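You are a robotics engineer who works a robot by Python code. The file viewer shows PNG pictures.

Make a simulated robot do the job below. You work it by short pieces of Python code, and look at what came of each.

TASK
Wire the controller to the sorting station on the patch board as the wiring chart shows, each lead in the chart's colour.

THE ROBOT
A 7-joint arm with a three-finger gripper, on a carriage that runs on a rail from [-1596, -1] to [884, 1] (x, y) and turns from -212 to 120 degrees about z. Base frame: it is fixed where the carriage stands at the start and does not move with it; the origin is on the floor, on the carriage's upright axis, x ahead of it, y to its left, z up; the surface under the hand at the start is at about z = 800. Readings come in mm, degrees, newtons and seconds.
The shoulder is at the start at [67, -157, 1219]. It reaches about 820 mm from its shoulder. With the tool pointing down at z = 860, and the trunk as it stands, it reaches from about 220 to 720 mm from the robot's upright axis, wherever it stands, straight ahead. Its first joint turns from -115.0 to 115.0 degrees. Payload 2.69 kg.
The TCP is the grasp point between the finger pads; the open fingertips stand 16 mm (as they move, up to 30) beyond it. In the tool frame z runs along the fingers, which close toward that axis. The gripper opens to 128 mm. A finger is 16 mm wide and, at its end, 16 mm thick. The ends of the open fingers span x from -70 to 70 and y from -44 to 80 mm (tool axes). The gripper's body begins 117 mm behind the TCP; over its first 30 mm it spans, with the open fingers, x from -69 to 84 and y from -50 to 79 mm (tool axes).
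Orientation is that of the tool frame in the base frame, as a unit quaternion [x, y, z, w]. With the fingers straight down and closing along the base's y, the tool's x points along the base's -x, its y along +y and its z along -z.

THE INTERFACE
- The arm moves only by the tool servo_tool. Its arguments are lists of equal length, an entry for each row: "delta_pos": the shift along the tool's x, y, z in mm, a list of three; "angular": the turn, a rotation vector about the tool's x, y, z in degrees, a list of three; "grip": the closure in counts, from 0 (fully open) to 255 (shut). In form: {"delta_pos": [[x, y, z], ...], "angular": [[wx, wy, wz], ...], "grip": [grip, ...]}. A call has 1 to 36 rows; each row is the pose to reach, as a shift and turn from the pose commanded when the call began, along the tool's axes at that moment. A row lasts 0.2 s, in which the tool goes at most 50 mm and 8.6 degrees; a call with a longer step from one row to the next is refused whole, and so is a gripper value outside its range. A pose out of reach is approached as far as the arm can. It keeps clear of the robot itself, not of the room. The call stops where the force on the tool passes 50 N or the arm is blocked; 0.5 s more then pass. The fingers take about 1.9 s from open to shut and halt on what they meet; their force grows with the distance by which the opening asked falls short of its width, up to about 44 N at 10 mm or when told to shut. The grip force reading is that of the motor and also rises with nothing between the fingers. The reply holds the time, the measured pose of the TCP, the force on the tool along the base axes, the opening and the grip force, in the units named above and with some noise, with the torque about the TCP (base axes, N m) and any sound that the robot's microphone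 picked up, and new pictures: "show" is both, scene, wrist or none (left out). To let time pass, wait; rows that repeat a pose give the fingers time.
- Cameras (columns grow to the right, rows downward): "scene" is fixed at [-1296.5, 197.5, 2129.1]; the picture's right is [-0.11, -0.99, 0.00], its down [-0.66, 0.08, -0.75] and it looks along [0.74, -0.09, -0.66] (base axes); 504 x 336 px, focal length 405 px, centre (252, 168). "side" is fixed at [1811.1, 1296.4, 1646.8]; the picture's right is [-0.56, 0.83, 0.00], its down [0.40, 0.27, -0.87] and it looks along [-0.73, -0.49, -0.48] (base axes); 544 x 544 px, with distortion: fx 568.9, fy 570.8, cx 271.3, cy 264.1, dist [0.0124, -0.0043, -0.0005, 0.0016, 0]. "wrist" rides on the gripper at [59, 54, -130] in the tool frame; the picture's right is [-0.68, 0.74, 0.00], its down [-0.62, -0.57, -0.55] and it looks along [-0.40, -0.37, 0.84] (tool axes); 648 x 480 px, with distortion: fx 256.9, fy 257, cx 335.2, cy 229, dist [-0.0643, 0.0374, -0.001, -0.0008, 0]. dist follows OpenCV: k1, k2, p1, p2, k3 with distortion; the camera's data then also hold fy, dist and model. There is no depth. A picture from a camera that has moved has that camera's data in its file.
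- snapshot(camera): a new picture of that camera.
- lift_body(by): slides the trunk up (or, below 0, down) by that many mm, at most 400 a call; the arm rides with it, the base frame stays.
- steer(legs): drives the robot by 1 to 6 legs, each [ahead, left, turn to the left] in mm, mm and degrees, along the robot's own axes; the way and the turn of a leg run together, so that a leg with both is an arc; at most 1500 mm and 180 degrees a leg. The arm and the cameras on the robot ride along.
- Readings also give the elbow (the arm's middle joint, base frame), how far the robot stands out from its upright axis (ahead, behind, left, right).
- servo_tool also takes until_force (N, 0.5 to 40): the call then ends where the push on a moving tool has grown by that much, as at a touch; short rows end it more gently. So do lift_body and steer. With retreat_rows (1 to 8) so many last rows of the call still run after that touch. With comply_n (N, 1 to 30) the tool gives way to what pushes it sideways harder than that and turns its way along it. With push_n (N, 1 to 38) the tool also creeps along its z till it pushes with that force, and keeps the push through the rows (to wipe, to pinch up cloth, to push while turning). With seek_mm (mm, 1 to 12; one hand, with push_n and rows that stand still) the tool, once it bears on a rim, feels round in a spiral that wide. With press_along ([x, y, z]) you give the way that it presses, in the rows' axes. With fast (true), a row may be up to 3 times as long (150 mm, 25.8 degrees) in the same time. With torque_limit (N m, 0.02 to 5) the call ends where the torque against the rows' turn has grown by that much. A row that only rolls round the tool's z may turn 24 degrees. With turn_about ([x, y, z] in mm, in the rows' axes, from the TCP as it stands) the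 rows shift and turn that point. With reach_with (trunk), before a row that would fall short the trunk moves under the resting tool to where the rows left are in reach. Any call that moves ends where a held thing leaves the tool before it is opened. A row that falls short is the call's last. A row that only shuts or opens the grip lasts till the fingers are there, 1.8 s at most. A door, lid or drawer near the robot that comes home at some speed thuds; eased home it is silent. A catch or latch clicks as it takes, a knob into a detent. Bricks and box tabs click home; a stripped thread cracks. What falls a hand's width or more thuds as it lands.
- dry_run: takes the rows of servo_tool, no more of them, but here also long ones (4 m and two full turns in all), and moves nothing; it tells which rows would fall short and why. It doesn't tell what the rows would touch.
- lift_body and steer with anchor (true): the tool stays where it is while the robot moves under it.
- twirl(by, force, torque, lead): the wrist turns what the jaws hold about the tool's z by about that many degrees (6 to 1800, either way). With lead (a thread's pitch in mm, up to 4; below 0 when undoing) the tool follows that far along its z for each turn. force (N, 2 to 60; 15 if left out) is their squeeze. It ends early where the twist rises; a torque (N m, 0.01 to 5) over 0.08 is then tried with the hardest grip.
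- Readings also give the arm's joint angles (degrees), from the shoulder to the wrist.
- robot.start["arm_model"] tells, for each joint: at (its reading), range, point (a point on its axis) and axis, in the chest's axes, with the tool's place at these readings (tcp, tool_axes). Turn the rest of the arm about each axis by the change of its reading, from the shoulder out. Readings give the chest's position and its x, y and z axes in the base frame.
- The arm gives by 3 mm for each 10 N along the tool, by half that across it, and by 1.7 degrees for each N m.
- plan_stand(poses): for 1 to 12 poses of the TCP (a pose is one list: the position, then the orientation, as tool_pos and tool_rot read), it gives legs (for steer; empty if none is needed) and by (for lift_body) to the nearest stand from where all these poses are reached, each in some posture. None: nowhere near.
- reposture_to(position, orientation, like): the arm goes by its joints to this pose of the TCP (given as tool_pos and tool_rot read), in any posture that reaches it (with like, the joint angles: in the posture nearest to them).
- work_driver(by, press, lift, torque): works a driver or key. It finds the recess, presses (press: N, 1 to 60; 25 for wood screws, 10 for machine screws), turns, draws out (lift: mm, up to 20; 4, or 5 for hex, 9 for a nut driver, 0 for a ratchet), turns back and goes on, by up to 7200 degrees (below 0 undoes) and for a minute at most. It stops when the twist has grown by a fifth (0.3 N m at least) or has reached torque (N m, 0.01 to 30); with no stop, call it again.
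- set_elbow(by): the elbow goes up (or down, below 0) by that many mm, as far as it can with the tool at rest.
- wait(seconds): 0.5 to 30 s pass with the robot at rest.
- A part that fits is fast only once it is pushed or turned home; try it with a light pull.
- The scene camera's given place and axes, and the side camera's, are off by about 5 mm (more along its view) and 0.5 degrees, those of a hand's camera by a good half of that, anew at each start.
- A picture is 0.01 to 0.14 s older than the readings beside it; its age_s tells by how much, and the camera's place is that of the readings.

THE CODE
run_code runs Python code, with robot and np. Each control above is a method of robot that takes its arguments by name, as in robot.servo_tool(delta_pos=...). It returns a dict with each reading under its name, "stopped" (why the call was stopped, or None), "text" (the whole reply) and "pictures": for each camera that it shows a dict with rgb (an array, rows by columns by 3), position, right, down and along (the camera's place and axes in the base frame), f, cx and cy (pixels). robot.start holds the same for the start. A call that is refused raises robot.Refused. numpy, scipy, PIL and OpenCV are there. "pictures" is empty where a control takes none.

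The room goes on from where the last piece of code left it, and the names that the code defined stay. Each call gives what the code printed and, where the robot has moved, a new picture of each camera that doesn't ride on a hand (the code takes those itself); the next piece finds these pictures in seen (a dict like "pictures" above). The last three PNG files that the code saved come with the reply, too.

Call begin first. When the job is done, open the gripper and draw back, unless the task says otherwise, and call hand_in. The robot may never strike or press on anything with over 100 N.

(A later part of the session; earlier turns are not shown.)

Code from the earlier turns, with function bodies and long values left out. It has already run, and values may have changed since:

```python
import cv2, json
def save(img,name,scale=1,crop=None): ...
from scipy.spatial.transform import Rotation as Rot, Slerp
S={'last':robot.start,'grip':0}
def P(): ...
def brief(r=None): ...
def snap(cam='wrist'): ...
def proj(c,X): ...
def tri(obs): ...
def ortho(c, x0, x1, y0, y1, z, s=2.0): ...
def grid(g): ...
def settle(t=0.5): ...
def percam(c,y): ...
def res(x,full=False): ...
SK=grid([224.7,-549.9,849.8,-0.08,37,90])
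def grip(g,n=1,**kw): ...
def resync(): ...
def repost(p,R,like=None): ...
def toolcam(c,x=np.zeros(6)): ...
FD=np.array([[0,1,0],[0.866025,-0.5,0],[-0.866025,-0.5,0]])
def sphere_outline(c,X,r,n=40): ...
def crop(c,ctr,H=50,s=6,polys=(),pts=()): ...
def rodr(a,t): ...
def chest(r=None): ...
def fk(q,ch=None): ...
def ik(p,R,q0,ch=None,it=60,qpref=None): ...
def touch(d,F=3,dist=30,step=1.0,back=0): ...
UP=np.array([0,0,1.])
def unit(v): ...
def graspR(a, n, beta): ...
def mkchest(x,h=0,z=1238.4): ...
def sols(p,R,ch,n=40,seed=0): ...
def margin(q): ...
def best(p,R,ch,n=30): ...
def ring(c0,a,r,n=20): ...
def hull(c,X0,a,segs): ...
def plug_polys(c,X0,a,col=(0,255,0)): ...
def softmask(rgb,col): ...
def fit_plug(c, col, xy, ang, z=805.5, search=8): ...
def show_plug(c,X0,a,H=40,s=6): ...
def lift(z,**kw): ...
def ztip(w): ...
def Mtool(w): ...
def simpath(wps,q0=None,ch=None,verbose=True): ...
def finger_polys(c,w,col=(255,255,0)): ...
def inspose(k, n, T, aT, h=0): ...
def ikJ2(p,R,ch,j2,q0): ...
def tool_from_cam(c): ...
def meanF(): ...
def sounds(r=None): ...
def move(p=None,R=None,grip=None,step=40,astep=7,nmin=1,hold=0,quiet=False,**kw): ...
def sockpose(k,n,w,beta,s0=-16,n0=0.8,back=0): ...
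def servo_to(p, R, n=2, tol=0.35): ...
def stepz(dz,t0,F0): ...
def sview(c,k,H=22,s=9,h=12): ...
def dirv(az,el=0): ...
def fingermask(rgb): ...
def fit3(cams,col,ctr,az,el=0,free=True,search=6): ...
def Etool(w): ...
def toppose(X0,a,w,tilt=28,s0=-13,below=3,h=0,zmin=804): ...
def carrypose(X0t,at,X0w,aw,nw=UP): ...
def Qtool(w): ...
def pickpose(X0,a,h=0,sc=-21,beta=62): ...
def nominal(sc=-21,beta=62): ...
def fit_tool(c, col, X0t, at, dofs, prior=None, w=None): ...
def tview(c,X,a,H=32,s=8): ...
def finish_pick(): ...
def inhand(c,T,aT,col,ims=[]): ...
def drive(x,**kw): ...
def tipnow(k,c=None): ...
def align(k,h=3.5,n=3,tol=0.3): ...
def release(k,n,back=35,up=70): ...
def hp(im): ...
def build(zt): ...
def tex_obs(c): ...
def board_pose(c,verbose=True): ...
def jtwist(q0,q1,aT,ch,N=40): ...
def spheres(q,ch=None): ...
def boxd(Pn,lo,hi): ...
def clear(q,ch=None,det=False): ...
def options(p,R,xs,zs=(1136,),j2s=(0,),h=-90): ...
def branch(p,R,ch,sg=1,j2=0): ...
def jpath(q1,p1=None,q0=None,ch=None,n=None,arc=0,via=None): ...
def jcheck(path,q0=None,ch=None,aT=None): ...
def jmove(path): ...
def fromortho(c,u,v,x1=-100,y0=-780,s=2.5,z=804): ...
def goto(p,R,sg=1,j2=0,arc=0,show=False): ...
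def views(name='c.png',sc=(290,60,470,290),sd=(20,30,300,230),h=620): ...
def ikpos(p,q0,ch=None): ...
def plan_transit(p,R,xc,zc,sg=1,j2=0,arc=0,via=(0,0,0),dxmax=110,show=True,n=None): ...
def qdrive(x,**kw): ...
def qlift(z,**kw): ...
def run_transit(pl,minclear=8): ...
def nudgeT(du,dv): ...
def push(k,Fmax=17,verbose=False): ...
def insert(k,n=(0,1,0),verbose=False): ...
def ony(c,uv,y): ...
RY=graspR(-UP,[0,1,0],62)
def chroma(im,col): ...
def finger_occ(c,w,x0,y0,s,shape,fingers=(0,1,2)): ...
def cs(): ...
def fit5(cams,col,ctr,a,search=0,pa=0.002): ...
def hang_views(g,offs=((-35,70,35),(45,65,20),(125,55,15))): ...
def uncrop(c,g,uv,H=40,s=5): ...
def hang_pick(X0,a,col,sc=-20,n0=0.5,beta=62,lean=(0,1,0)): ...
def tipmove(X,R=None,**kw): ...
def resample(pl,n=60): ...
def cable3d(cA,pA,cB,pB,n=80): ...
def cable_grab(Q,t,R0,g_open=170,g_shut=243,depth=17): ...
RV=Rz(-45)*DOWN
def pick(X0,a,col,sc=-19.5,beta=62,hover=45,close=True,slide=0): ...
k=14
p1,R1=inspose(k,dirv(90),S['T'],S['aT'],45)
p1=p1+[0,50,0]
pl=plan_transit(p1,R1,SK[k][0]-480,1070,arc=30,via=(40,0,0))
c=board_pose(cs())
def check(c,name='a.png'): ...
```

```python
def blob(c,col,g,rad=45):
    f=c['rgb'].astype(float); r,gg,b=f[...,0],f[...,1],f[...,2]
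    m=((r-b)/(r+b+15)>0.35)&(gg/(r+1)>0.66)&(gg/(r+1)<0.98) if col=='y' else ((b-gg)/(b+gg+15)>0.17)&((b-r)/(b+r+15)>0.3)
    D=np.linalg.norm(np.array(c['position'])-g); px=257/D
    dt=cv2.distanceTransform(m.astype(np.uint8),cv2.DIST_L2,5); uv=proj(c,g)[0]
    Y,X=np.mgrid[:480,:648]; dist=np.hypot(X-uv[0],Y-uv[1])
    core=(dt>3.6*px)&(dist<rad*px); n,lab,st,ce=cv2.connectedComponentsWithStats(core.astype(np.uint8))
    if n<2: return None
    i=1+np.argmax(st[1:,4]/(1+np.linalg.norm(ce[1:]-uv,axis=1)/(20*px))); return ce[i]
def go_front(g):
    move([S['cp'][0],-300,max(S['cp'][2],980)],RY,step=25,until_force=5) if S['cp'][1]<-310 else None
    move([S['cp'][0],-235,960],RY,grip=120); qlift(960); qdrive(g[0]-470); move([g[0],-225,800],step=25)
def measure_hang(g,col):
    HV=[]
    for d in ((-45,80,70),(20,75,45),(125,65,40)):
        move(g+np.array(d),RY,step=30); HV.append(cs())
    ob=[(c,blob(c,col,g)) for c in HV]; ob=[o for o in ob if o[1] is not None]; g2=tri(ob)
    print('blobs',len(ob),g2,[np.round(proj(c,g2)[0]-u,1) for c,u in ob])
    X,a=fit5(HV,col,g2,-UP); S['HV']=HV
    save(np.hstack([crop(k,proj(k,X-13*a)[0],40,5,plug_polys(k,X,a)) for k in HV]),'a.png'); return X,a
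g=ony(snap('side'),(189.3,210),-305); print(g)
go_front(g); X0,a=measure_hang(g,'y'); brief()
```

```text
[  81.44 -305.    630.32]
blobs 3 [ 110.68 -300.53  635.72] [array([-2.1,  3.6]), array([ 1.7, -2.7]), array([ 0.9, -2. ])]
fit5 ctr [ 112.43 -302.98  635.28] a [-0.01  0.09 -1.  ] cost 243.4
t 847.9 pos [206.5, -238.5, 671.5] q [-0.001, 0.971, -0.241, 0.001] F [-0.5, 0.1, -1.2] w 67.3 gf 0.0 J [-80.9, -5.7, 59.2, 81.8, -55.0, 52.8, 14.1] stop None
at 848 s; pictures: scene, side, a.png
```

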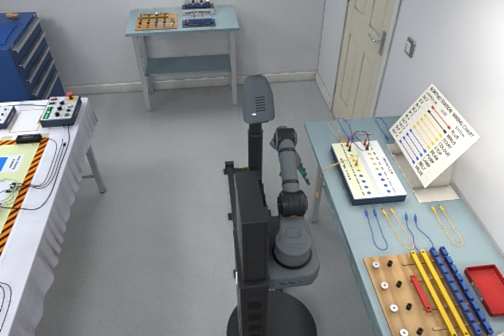

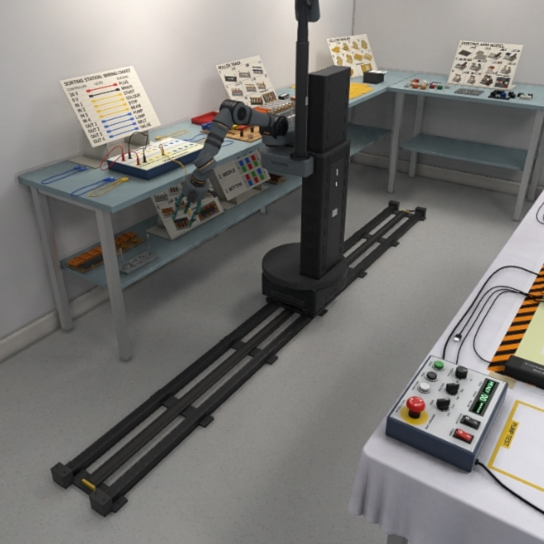

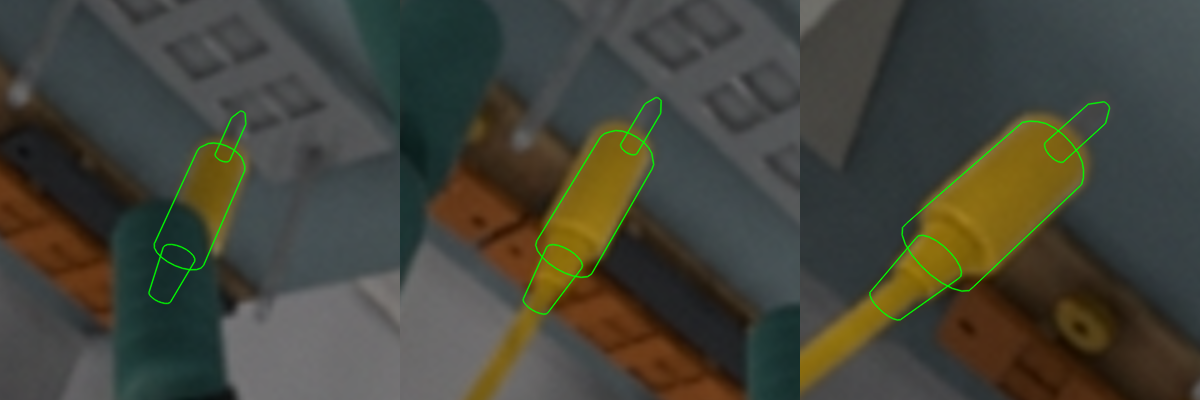

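```python
def chroma(im,col):
    f=im.astype(float); r,g,b=f[...,0],f[...,1],f[...,2]
    if col=='y': return np.clip((g-b)/(g+b+15),-1,1)*np.clip((g/(r+1)-0.6)/0.14,0,1)*np.clip((g-b)/45,0,1)
    return {'r':(r-g)/(r+g+15),'b':(b-g)/(b+g+15),'k':-np.log(f.mean(2)+10)}[col]
HV=S['HV']; move([X0[0]+75,-235,680]); HV.append(cs())
X0,a=fit5(HV,'y',X0-13*a,a)
save(np.hstack([crop(k,proj(k,X0-13*a)[0],40,5,plug_polys(k,X0,a)) for k in HV]),'a.png')
```

```text
fit5 ctr [ 112.03 -303.2   634.61] a [-0.01  0.04 -1.  ] cost 189.9
at 849 s; pictures: scene, side, a.png
```

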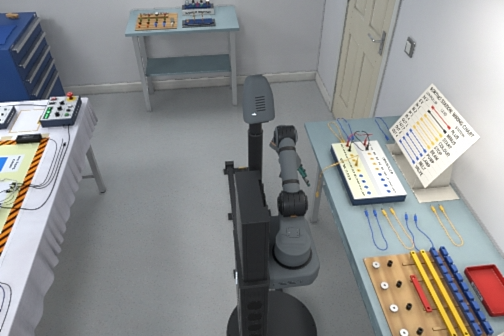

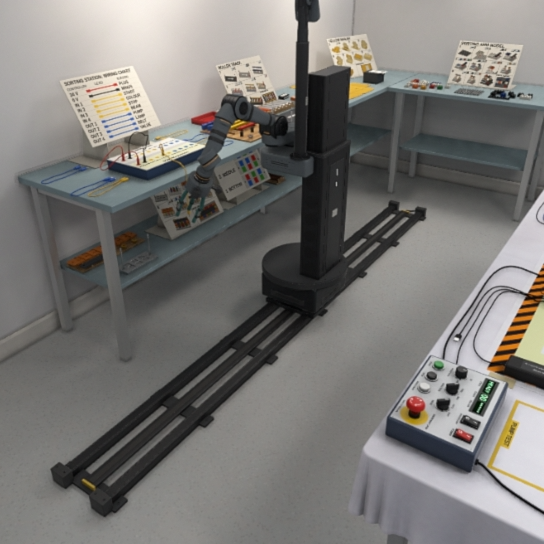

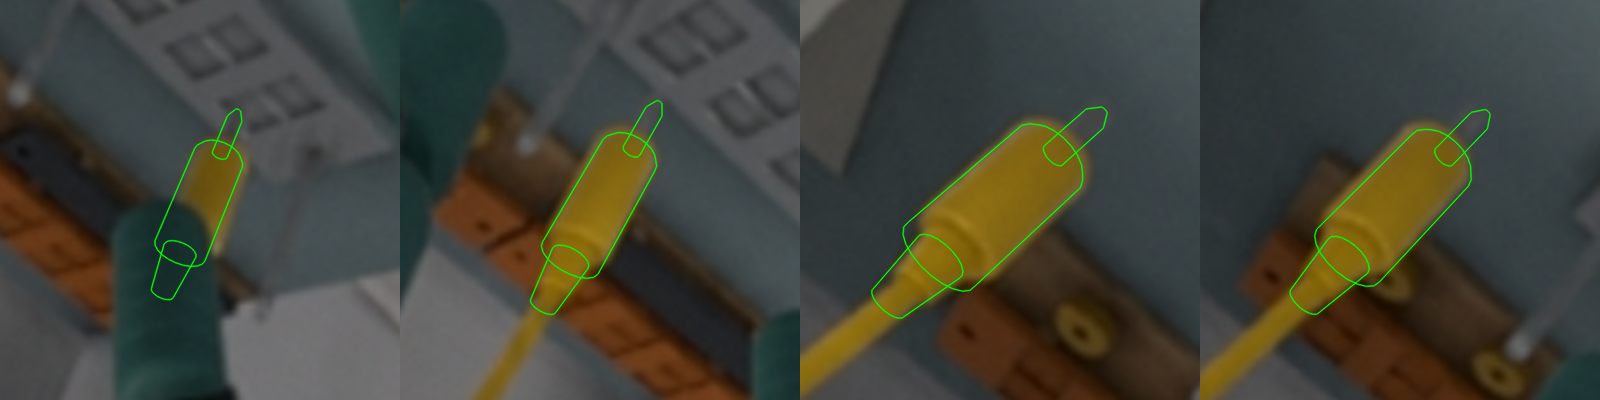

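```python
move([X0[0],-235,690]); c=hang_pick(X0,unit(a+np.array([0,0,-1.])),'y',sc=-19.5); brief()
```

```text
pose err [-0.66 -0.52 -0.88]
w 13.7 43.9
in hand: along, n, pitch/2 [ 2.08 -0.34  0.05] 16.5
T [ 0.    7.95 56.31] beta 62.09389064262666
t 861.3 pos [111.2, -283.0, 662.1] q [-0.001, 0.973, -0.231, -0.001] F [0.3, 0.9, 0.5] w 13.7 gf 43.9 J [-71.9, -9.8, 49.9, 110.6, -70.5, 35.3, 39.7] stop None
at 862 s; pictures: scene, side, a.png
```

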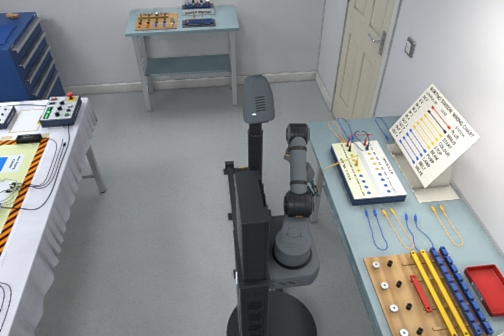

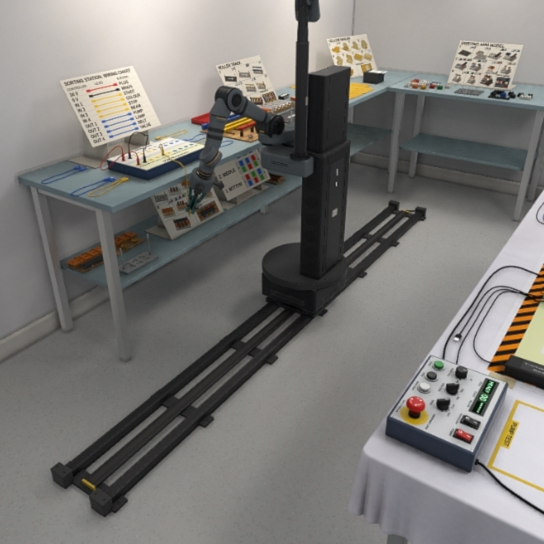

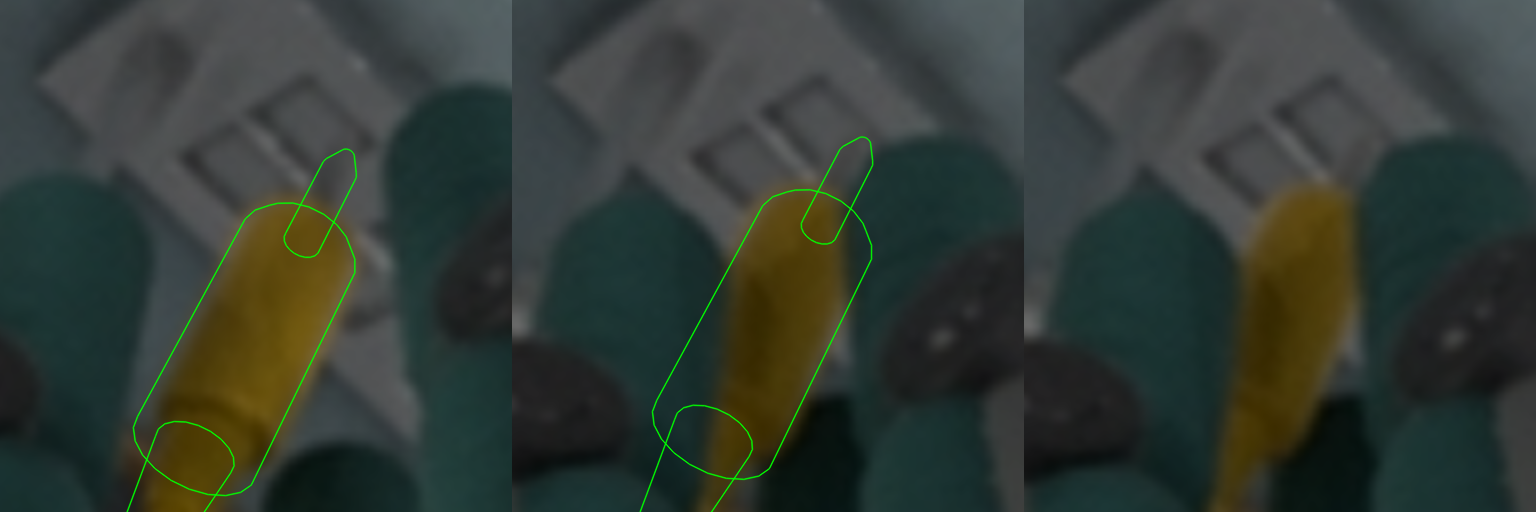

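```python
def rise():
    move(S['cp']+[0,28,50],step=15,until_force=5); move([S['cp'][0],-245,S['cp'][2]+60],step=25); qlift(1070); move([S['cp'][0],-265,1010],RY,step=25)
rise(); qdrive(-330); move([190,-370,1040],step=25,until_force=4); cA=board_pose(cs())
move([200,-500,1040],step=25,until_force=4); cB=board_pose(cs())
move([130,-560,1040],step=25,until_force=4); cC=board_pose(cs())
save(np.hstack([k['rgb'][0:380,130:560] for k in (cA,cB,cC)]),'a.png',1.25); views(sd=(60,70,240,220),sc=(290,85,420,205),h=450)
```

```text
board 7 23 corr [ 1.1   1.71  0.96  0.05 -0.03 -0.05] rms 0.04
board 2 18 corr [ 0.81  1.68 -1.05 -0.01 -0.03  0.01] rms 0.05
board 4 23 corr [ 0.59  0.62  0.1  -0.03  0.01  0.02] rms 0.04
at 897 s; pictures: scene, side, a.png, c.png
```

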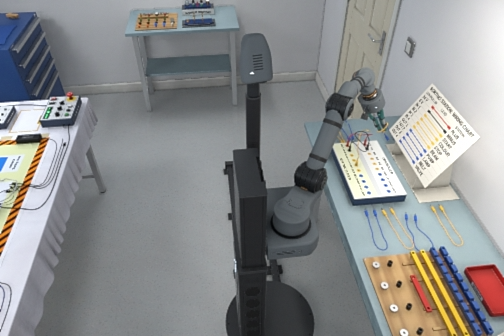

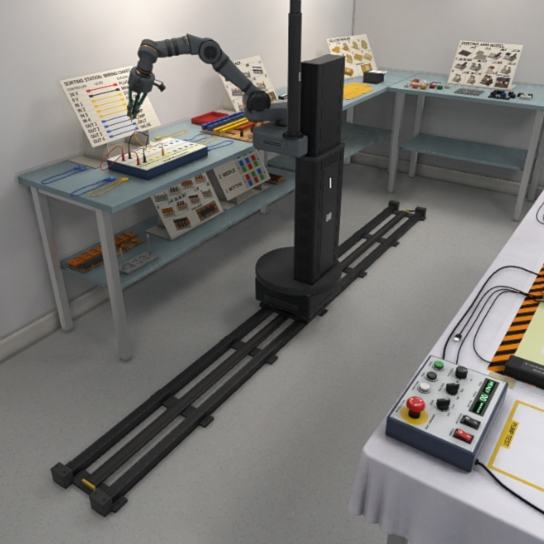

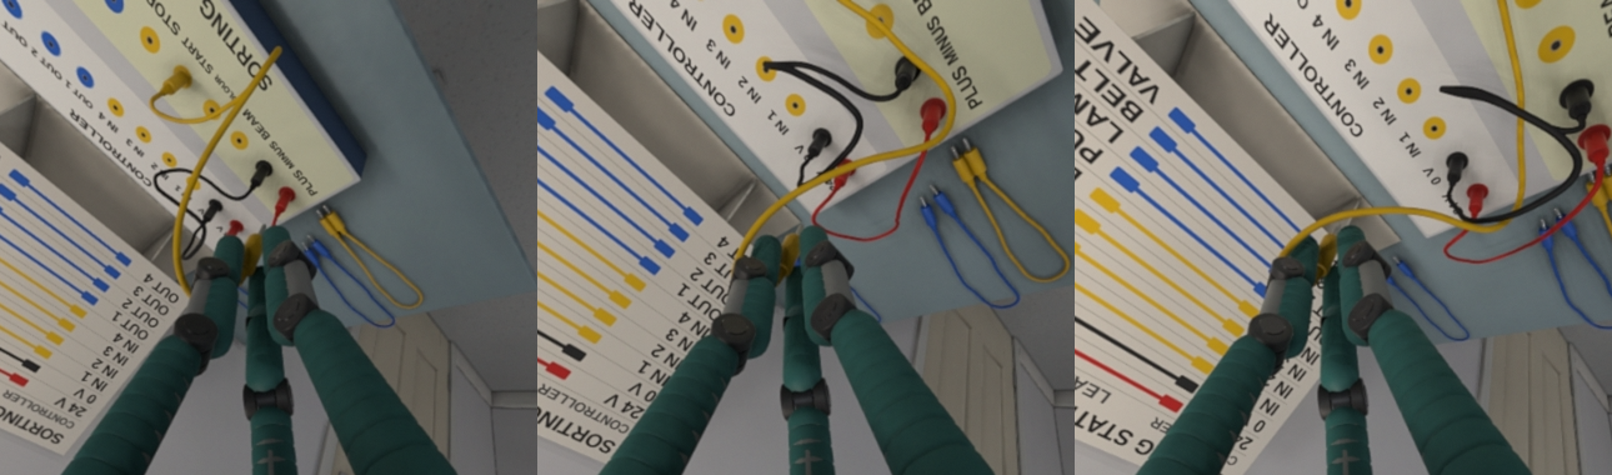

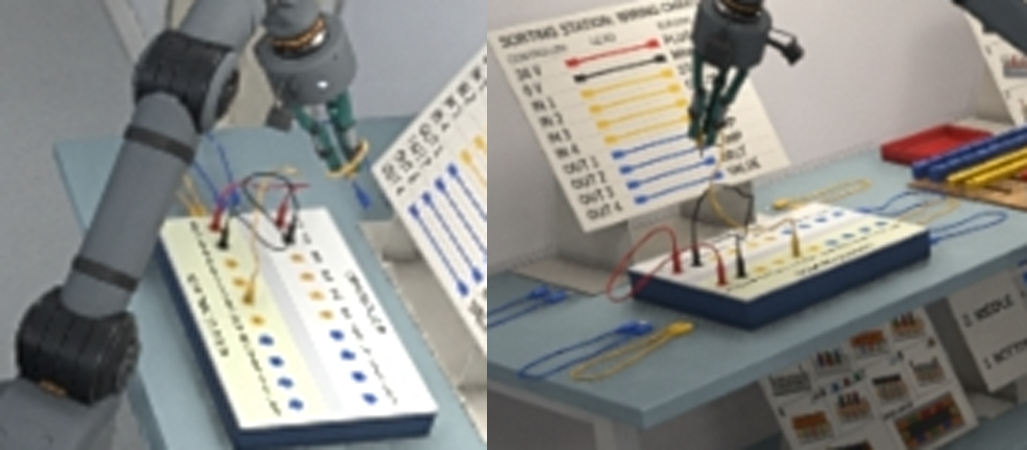

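```python
k=2; p,R=inspose(k,[0,1,0],S['T'],S['aT'],0)
r=move(p+[-25,-45,70],R,step=15,until_force=4); r=move(p+[-25,-40,25],step=12,until_force=4); r=move(p+[0,0,22],step=10,until_force=4)
brief(); c=board_pose(cs()); check(c); views(sd=(60,70,240,220),sc=(290,85,420,205),h=450)
```

```text
STOP/DEV stopped in row 4: the held thing left the tool; the commanded pose is now the measured one 26.8 0.1 []
t 906.1 pos [136.4, -553.1, 926.8] q [0.0, 0.971, -0.24, 0.0] F [1.1, -0.3, 0.2] w 13.7 gf 43.4 J [-57.8, 8.0, 40.8, 79.3, -44.1, 52.8, -35.0] stop stopped in row 4: the held thing left the tool; the commanded pose is now the measured one
board 6 27 corr [-0.63  1.5  -0.02  0.03 -0.01 -0.07] rms 0.08
at 909 s; pictures: scene, side, a.png, c.png
```

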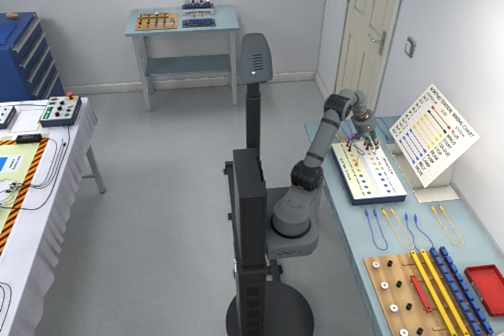

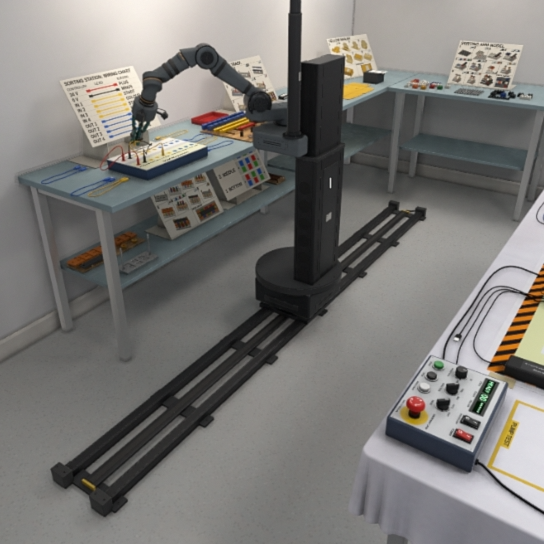

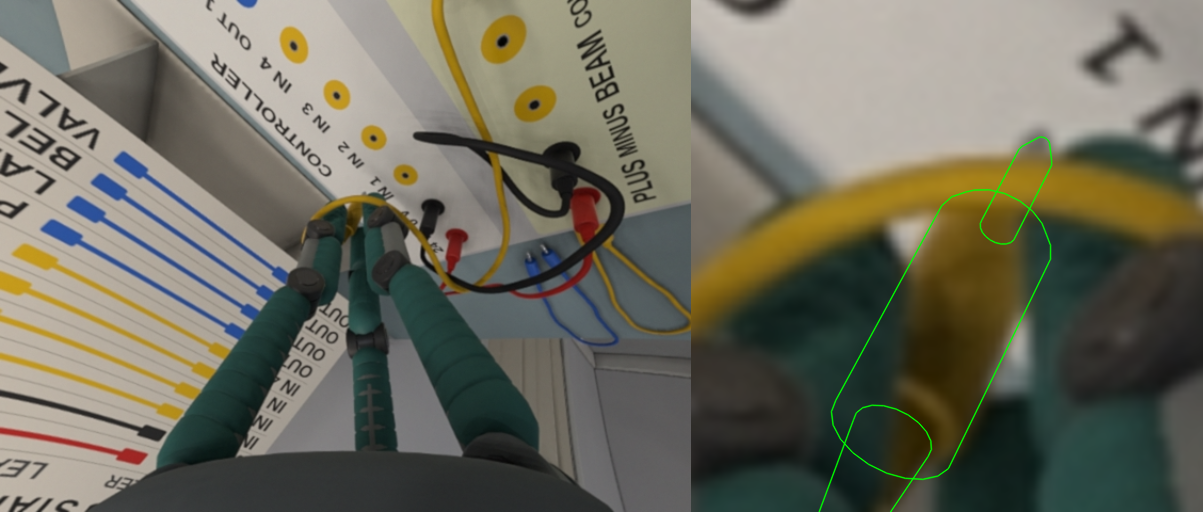

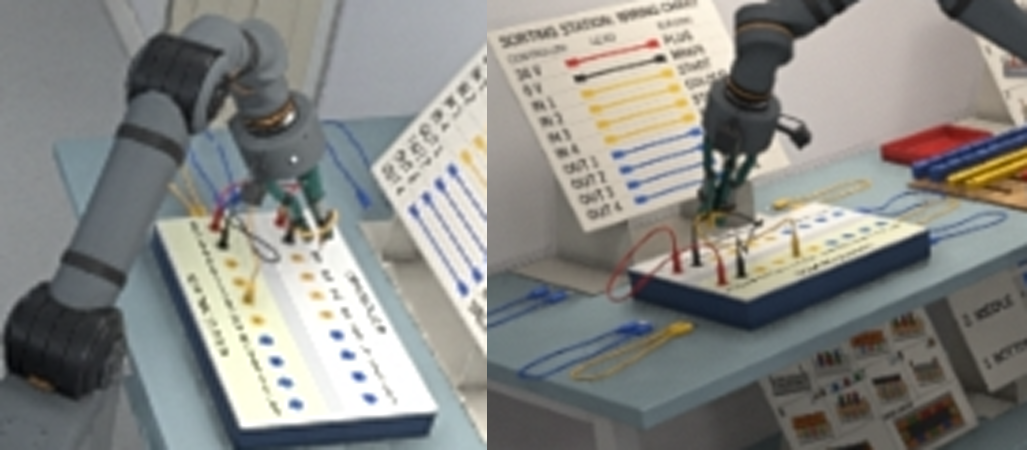

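```python
nudgeT(-0.3,-0.6)
def release(k,n,back=45,up=80):
    n=unit(n); F=meanF()
    if F[2]>3: move(S['cp']+UP*min(4,F[2]*0.3))
    move(S['cp']+UP*0.5,grip=210,hold=2); c=board_pose(cs(),False)
    r=move(S['cp']+n*12+UP*14,step=8,until_force=4)
    if not r.get('bad'): r=move(S['cp']+n*(back-12)+UP*(up-14),step=12,until_force=3)
    S['rel']=not r.get('bad'); return c
print(insert(2)); brief(); c=cs(); save(c['rgb'],'b.png',1.2); views(sd=(60,70,240,220),sc=(290,85,420,205),h=450)
```

```text
T [ 0.    7.67 58.  ]
aligned [1.02 0.56 4.21] nb 29
[  0.2  -0.7 -13. ] F[-1.  -0.4  9.3] ['heard: snap']
[  0.2  -0.7 -13.7] F[ 0.1 -0.7 10.2] 
[  0.2  -0.8 -14.3] F[-1.8 -0.1 13.2] 
[  0.2  -0.9 -14.3] F[-0.5 -0.7 15.9] 
[  0.2  -1.  -14.3] F[-0.8  0.1 19.8] 
result stop snap True w 13.7
rest [ 0.6  -1.16  5.44]
('stop', True)
t 969.3 pos [147.9, -485.8, 967.8] q [0.0, 0.97, -0.243, 0.002] F [0.0, -0.8, -0.1] w 22.8 gf 0.1 J [-62.1, 5.6, 31.8, 86.1, -46.5, 58.3, -31.1] stop None
at 970 s; pictures: scene, side, a.png, b.png, c.png
```

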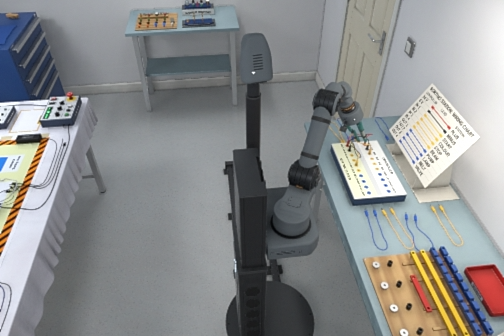

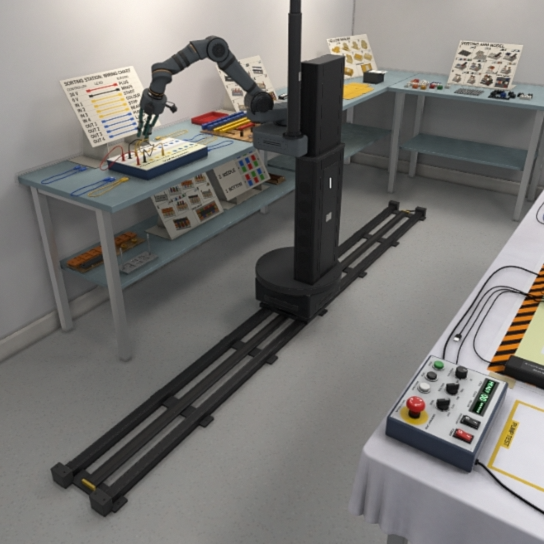

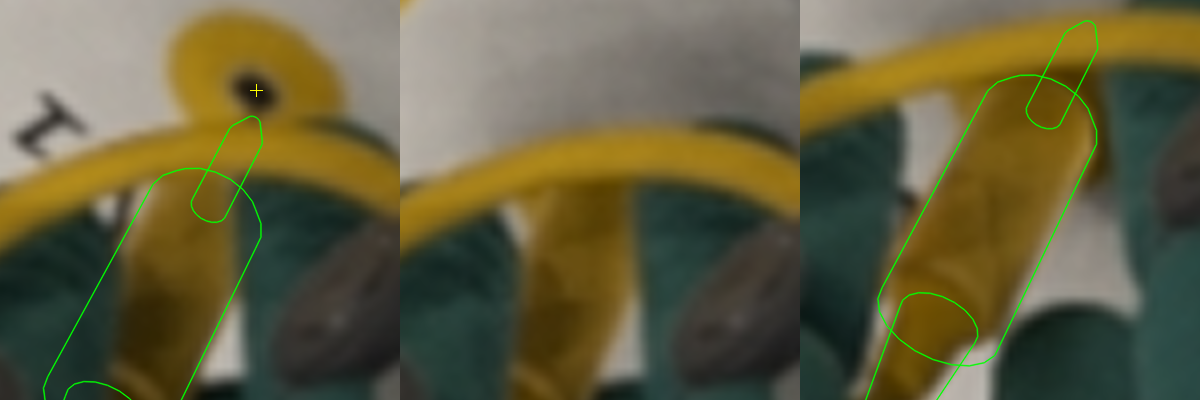

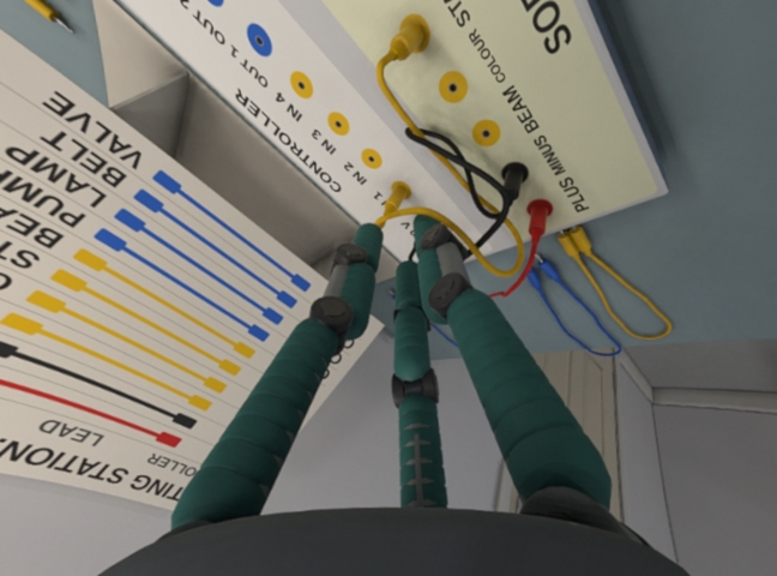

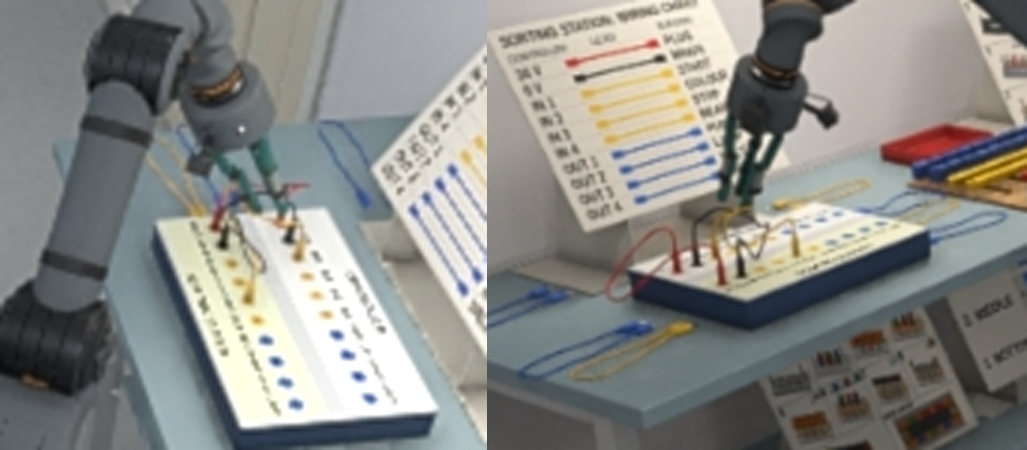

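```python
r=move(S['cp']+[0,30,70],step=12,until_force=3); c=cs(); save(c['rgb'],'b.png',1.0)
move([S['cp'][0],-430,1080],step=25)
pl=plan_transit(np.array([380,-470,1040.]),RV,200,1136,dxmax=200,show=False); print(pl['worst'],pl['lo']); run_transit(pl)
move([385,-470,945],grip=0); cA=cs(); brief()
save(ortho(cA,240,540,-600,-380,805.5,3.5),'a.png')
```

```text
260.5175614444541 982.0099117592589
t 989.1 pos [386.9, -470.2, 945.5] q [0.385, 0.923, -0.001, -0.001] F [0.0, 0.4, 0.0] w 127.7 gf 0.0 J [-27.6, 5.0, 19.6, 124.7, -11.0, 41.3, -32.3] stop None
at 989 s; pictures: scene, side, b.png, a.png
```

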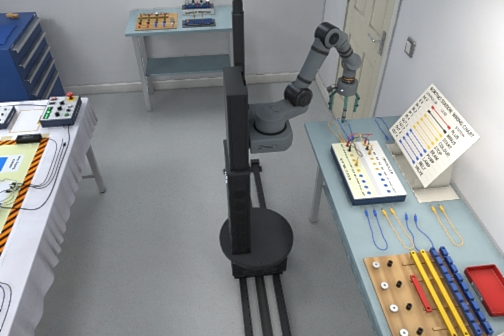

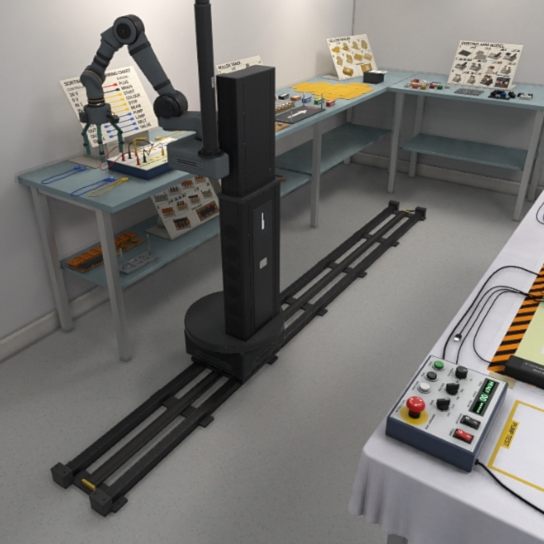

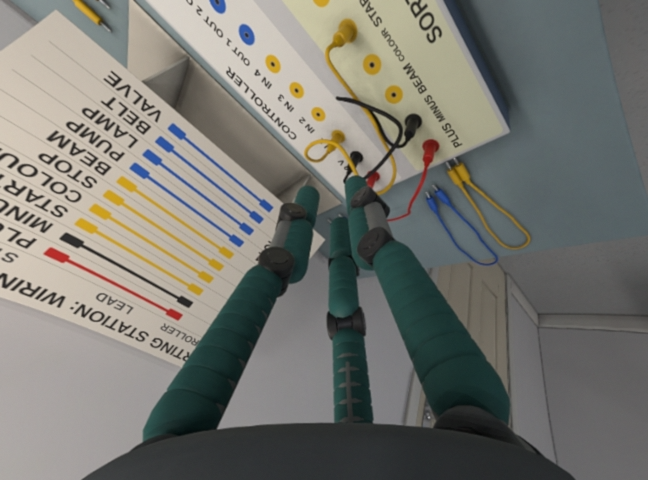

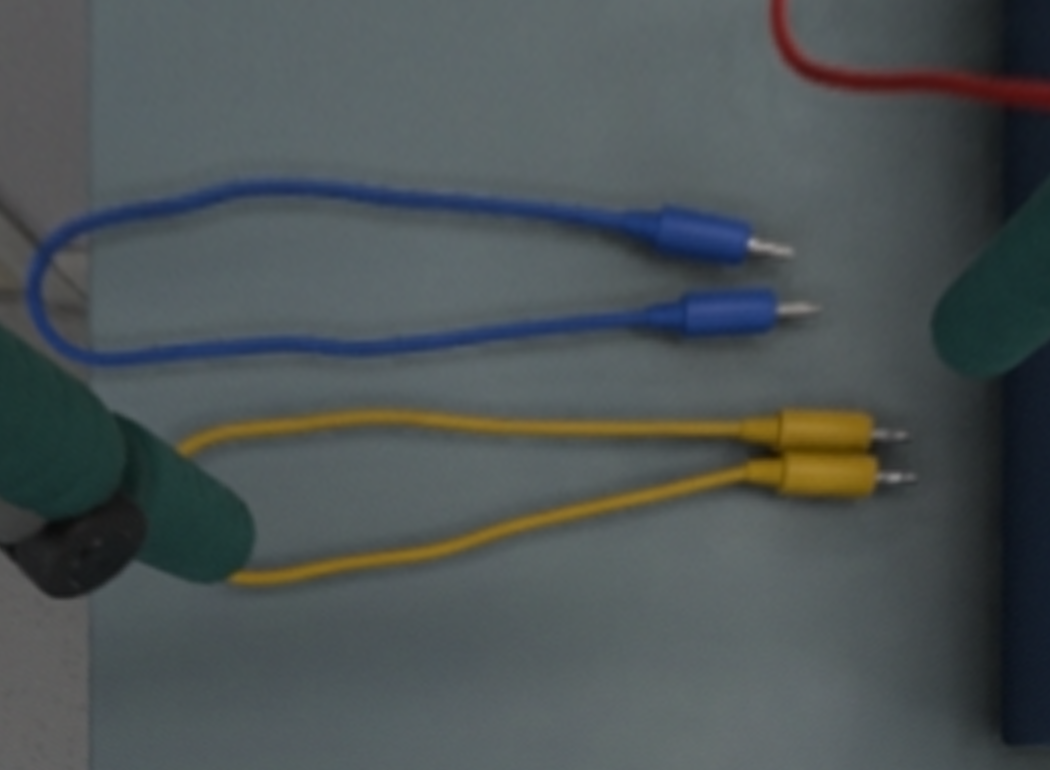

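```python
def onefinger(az=-75,tilt=16,base=RV):
    d=dirv(az); return Rot.from_rotvec(np.cross(UP,d)*np.radians(tilt))*base
def fpose(xy,h,R,w,i=2,tilt=16):
    F=FD[i]*(w/2+8)+[0,0,ztip(w)-2.5]; return np.array([xy[0],xy[1],800+h+2.5+5.5*np.sin(np.radians(tilt))])-R.apply(F)
R=onefinger(); print(R.apply(FD[2]),R.apply([0,0,1]))
grip(130); w=S['last']['grip_width']; print(w)
move(fpose((392,-464),40,R,w),R,step=25); move(fpose((392,-464),10,R,w),step=15)
r=touch(-UP,2.5,14); print(P()-fpose((392,-464),0,R,w)); z=S['cp'][2]+1.2
def fslide(xy):
    p=fpose(xy,0,R,w); p[2]=z; return move(p,step=8,until_force=4)
fslide((392,-464)); fslide((360,-463)); fslide((322,-460)); fslide((312,-457)); fslide((312,-432))
move(S['cp']+[0,-4,60],step=20); move([385,-450,945],RV,grip=0); cA=cs()
save(ortho(cA,240,540,-570,-350,805.5,3),'a.png')
```

```text
[ 0.25 -0.93 -0.28] [-0.07  0.27 -0.96]
63.0
[ 1.72 -0.15 -0.62]
STOP/DEV stopped in row 2: the force on the tool changed by as much as was asked; the commanded pose now lies on the row's line, as far along as the tool got 1.6 0.0 []
at 1007 s; pictures: scene, side, a.png
```

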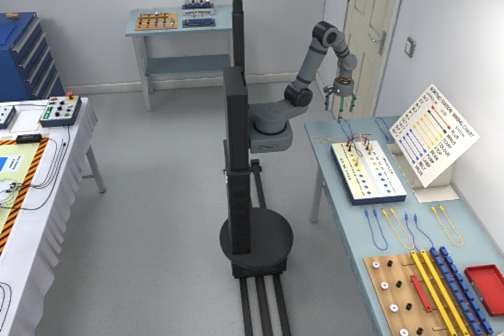

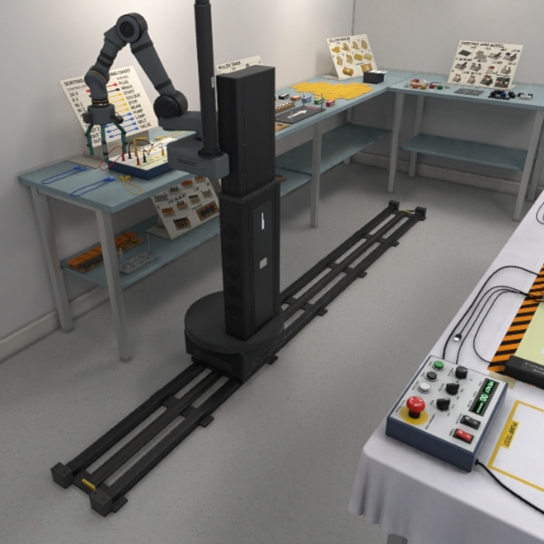

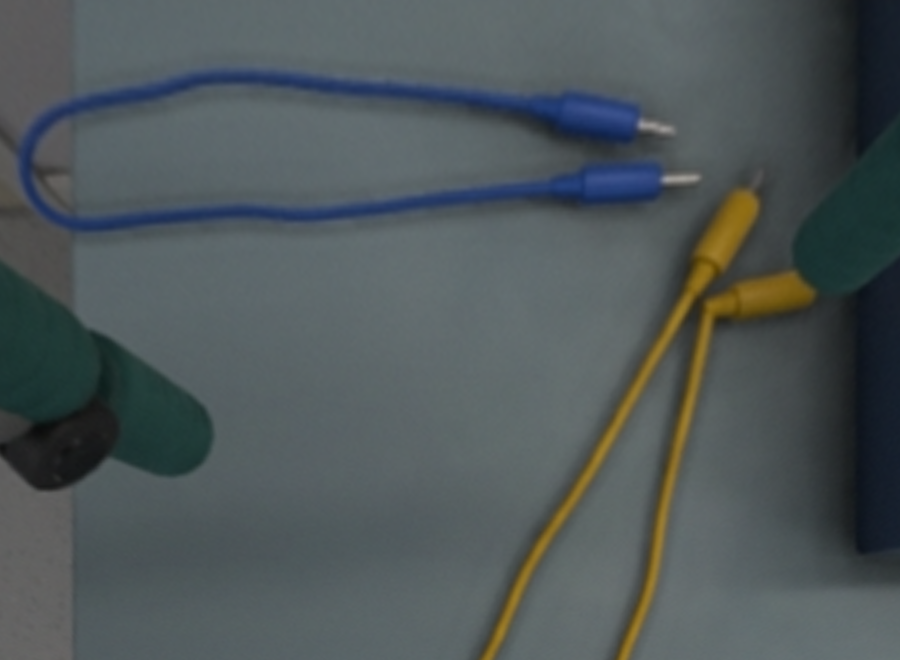

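```python
grip(130); w=S['last']['grip_width']
move(fpose((335,-412),40,R,w),R,step=25); move(fpose((335,-412),10,R,w),step=15)
r=touch(-UP,2.5,14); print(P()-fpose((335,-412),0,R,w)); z=S['cp'][2]+1.5
fslide((335,-412)); fslide((405,-420)); fslide((398,-418))
move(S['cp']+[0,0,60],step=20); move([385,-420,945],RV,grip=0); cA=cs()
save(ortho(cA,240,540,-550,-270,805.5,2.6),'a.png')
```

```text
[ 0.49 -0.86  4.1 ]
at 1021 s; pictures: scene, side, a.png
```

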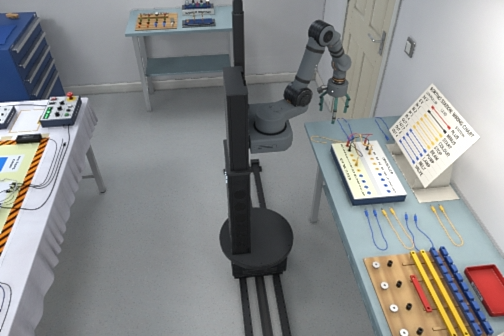

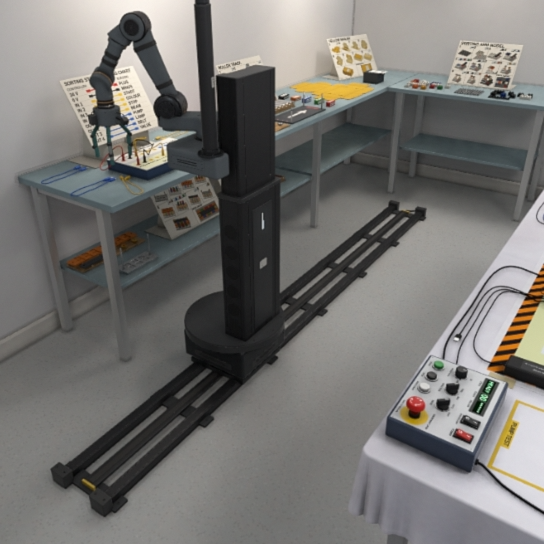

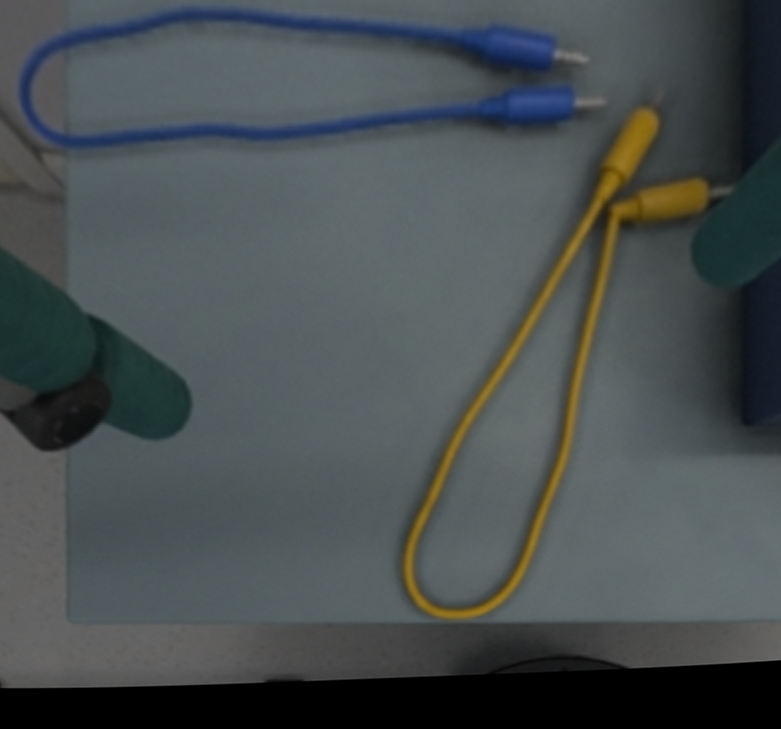

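```python
grip(130); w=S['last']['grip_width']
move(fpose((340,-388),40,R,w),R,step=25); move(fpose((340,-388),10,R,w),step=15)
r=touch(-UP,3,14); print(P()-fpose((340,-388),0,R,w)); z=S['cp'][2]+0.8
fslide((340,-388)); fslide((333,-408)); fslide((400,-420)); fslide((394,-417))
move(S['cp']+[0,0,60],step=20); move([385,-420,945],RV,grip=0); cA=cs()
save(ortho(cA,240,540,-550,-270,805.5,2.6),'a.png')
```

```text
[0.08 0.49 0.61]
at 1035 s; pictures: scene, side, a.png
```

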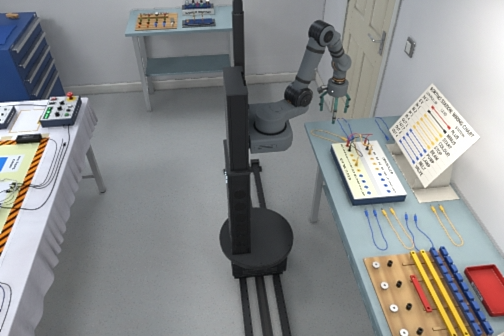

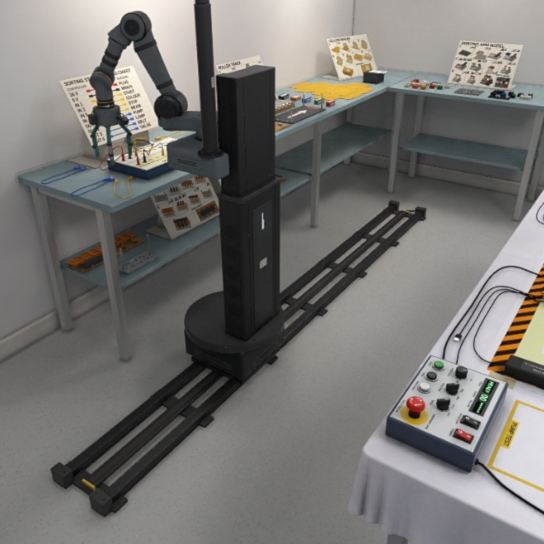

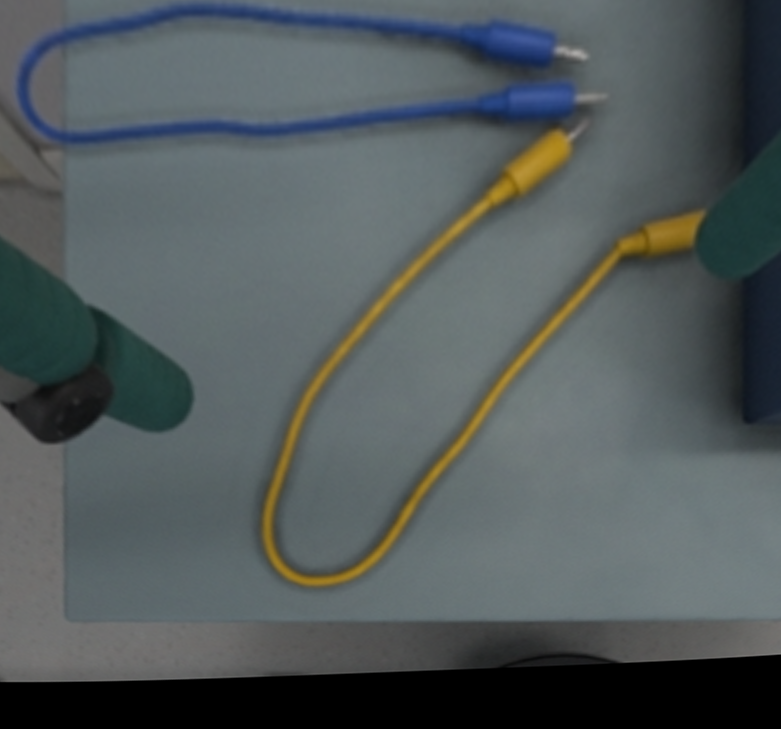

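```python
move([330,-440,945],RV); cB=cs()
yB=fit3([cA,cB],'y',[281,-461,805.8],-167,0,free=False); save(np.hstack([show_plug(k,*yB) for k in (cA,cB)]),'b.png')
p,R=pickpose(*yB,45,-19.5)
for o in options(p,R,(200,300,400),(1136,)): print(o)
```

```text
fit ctr [ 280.29 -459.5   805.8  -163.9     0.  ] score 0.31
(200, 1136, [-47, 0, 63, 115, -79, 74, -112], 79)
(200, 1136, [-47, 0, 63, 115, 142, -74, 109], 79)
(300, 1136, [-37, 0, 63, 132, -96, 68, -93], 78)
(300, 1136, [-37, 0, 63, 132, 121, -68, 125], 78)
at 1037 s; pictures: scene, side, b.png
```

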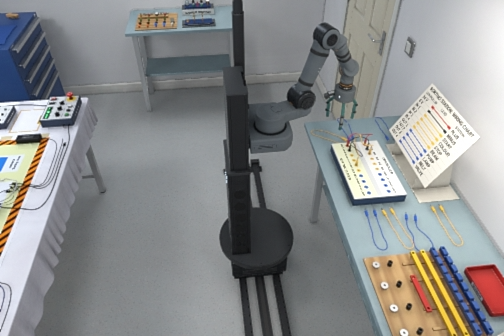

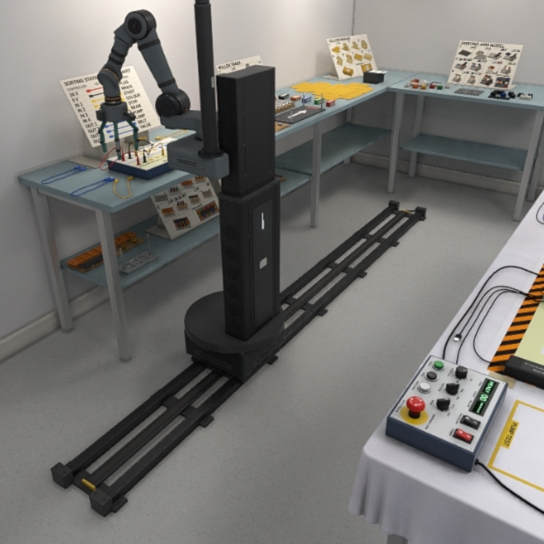

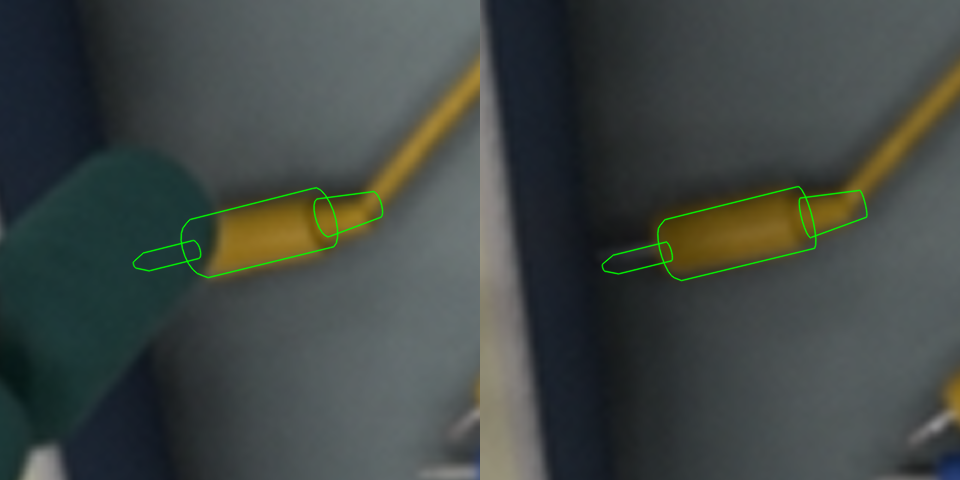

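```python
a=dirv(-166.5); X0=np.array([280.0,-459.6,805.8])+13*a
p,R=pickpose(X0,a,45,-19.5); move([380,-440,960],grip=210)
goto(p-a*40+[0,0,30],R); pick(X0,a,'y',slide=30); brief()
```

```text
touch at [ 0.03 -0.02  1.51] True
along, side, yaw/2 [ 0.04  0.45 -0.11] 9.6
grip 13.9 13.9
in hand: along, n, pitch/2 [1.8  0.18 0.42] 14.7
T [ 0.    6.31 56.91] beta 62.83960397625478
t 1056.8 pos [304.9, -452.6, 845.8] q [0.672, -0.532, -0.318, 0.405] F [-0.3, 0.0, 0.3] w 13.9 gf 43.9 J [-42.5, -4.4, 68.1, 109.3, -76.1, 74.8, -113.1] stop None
at 1057 s; pictures: scene, side, a.png
```

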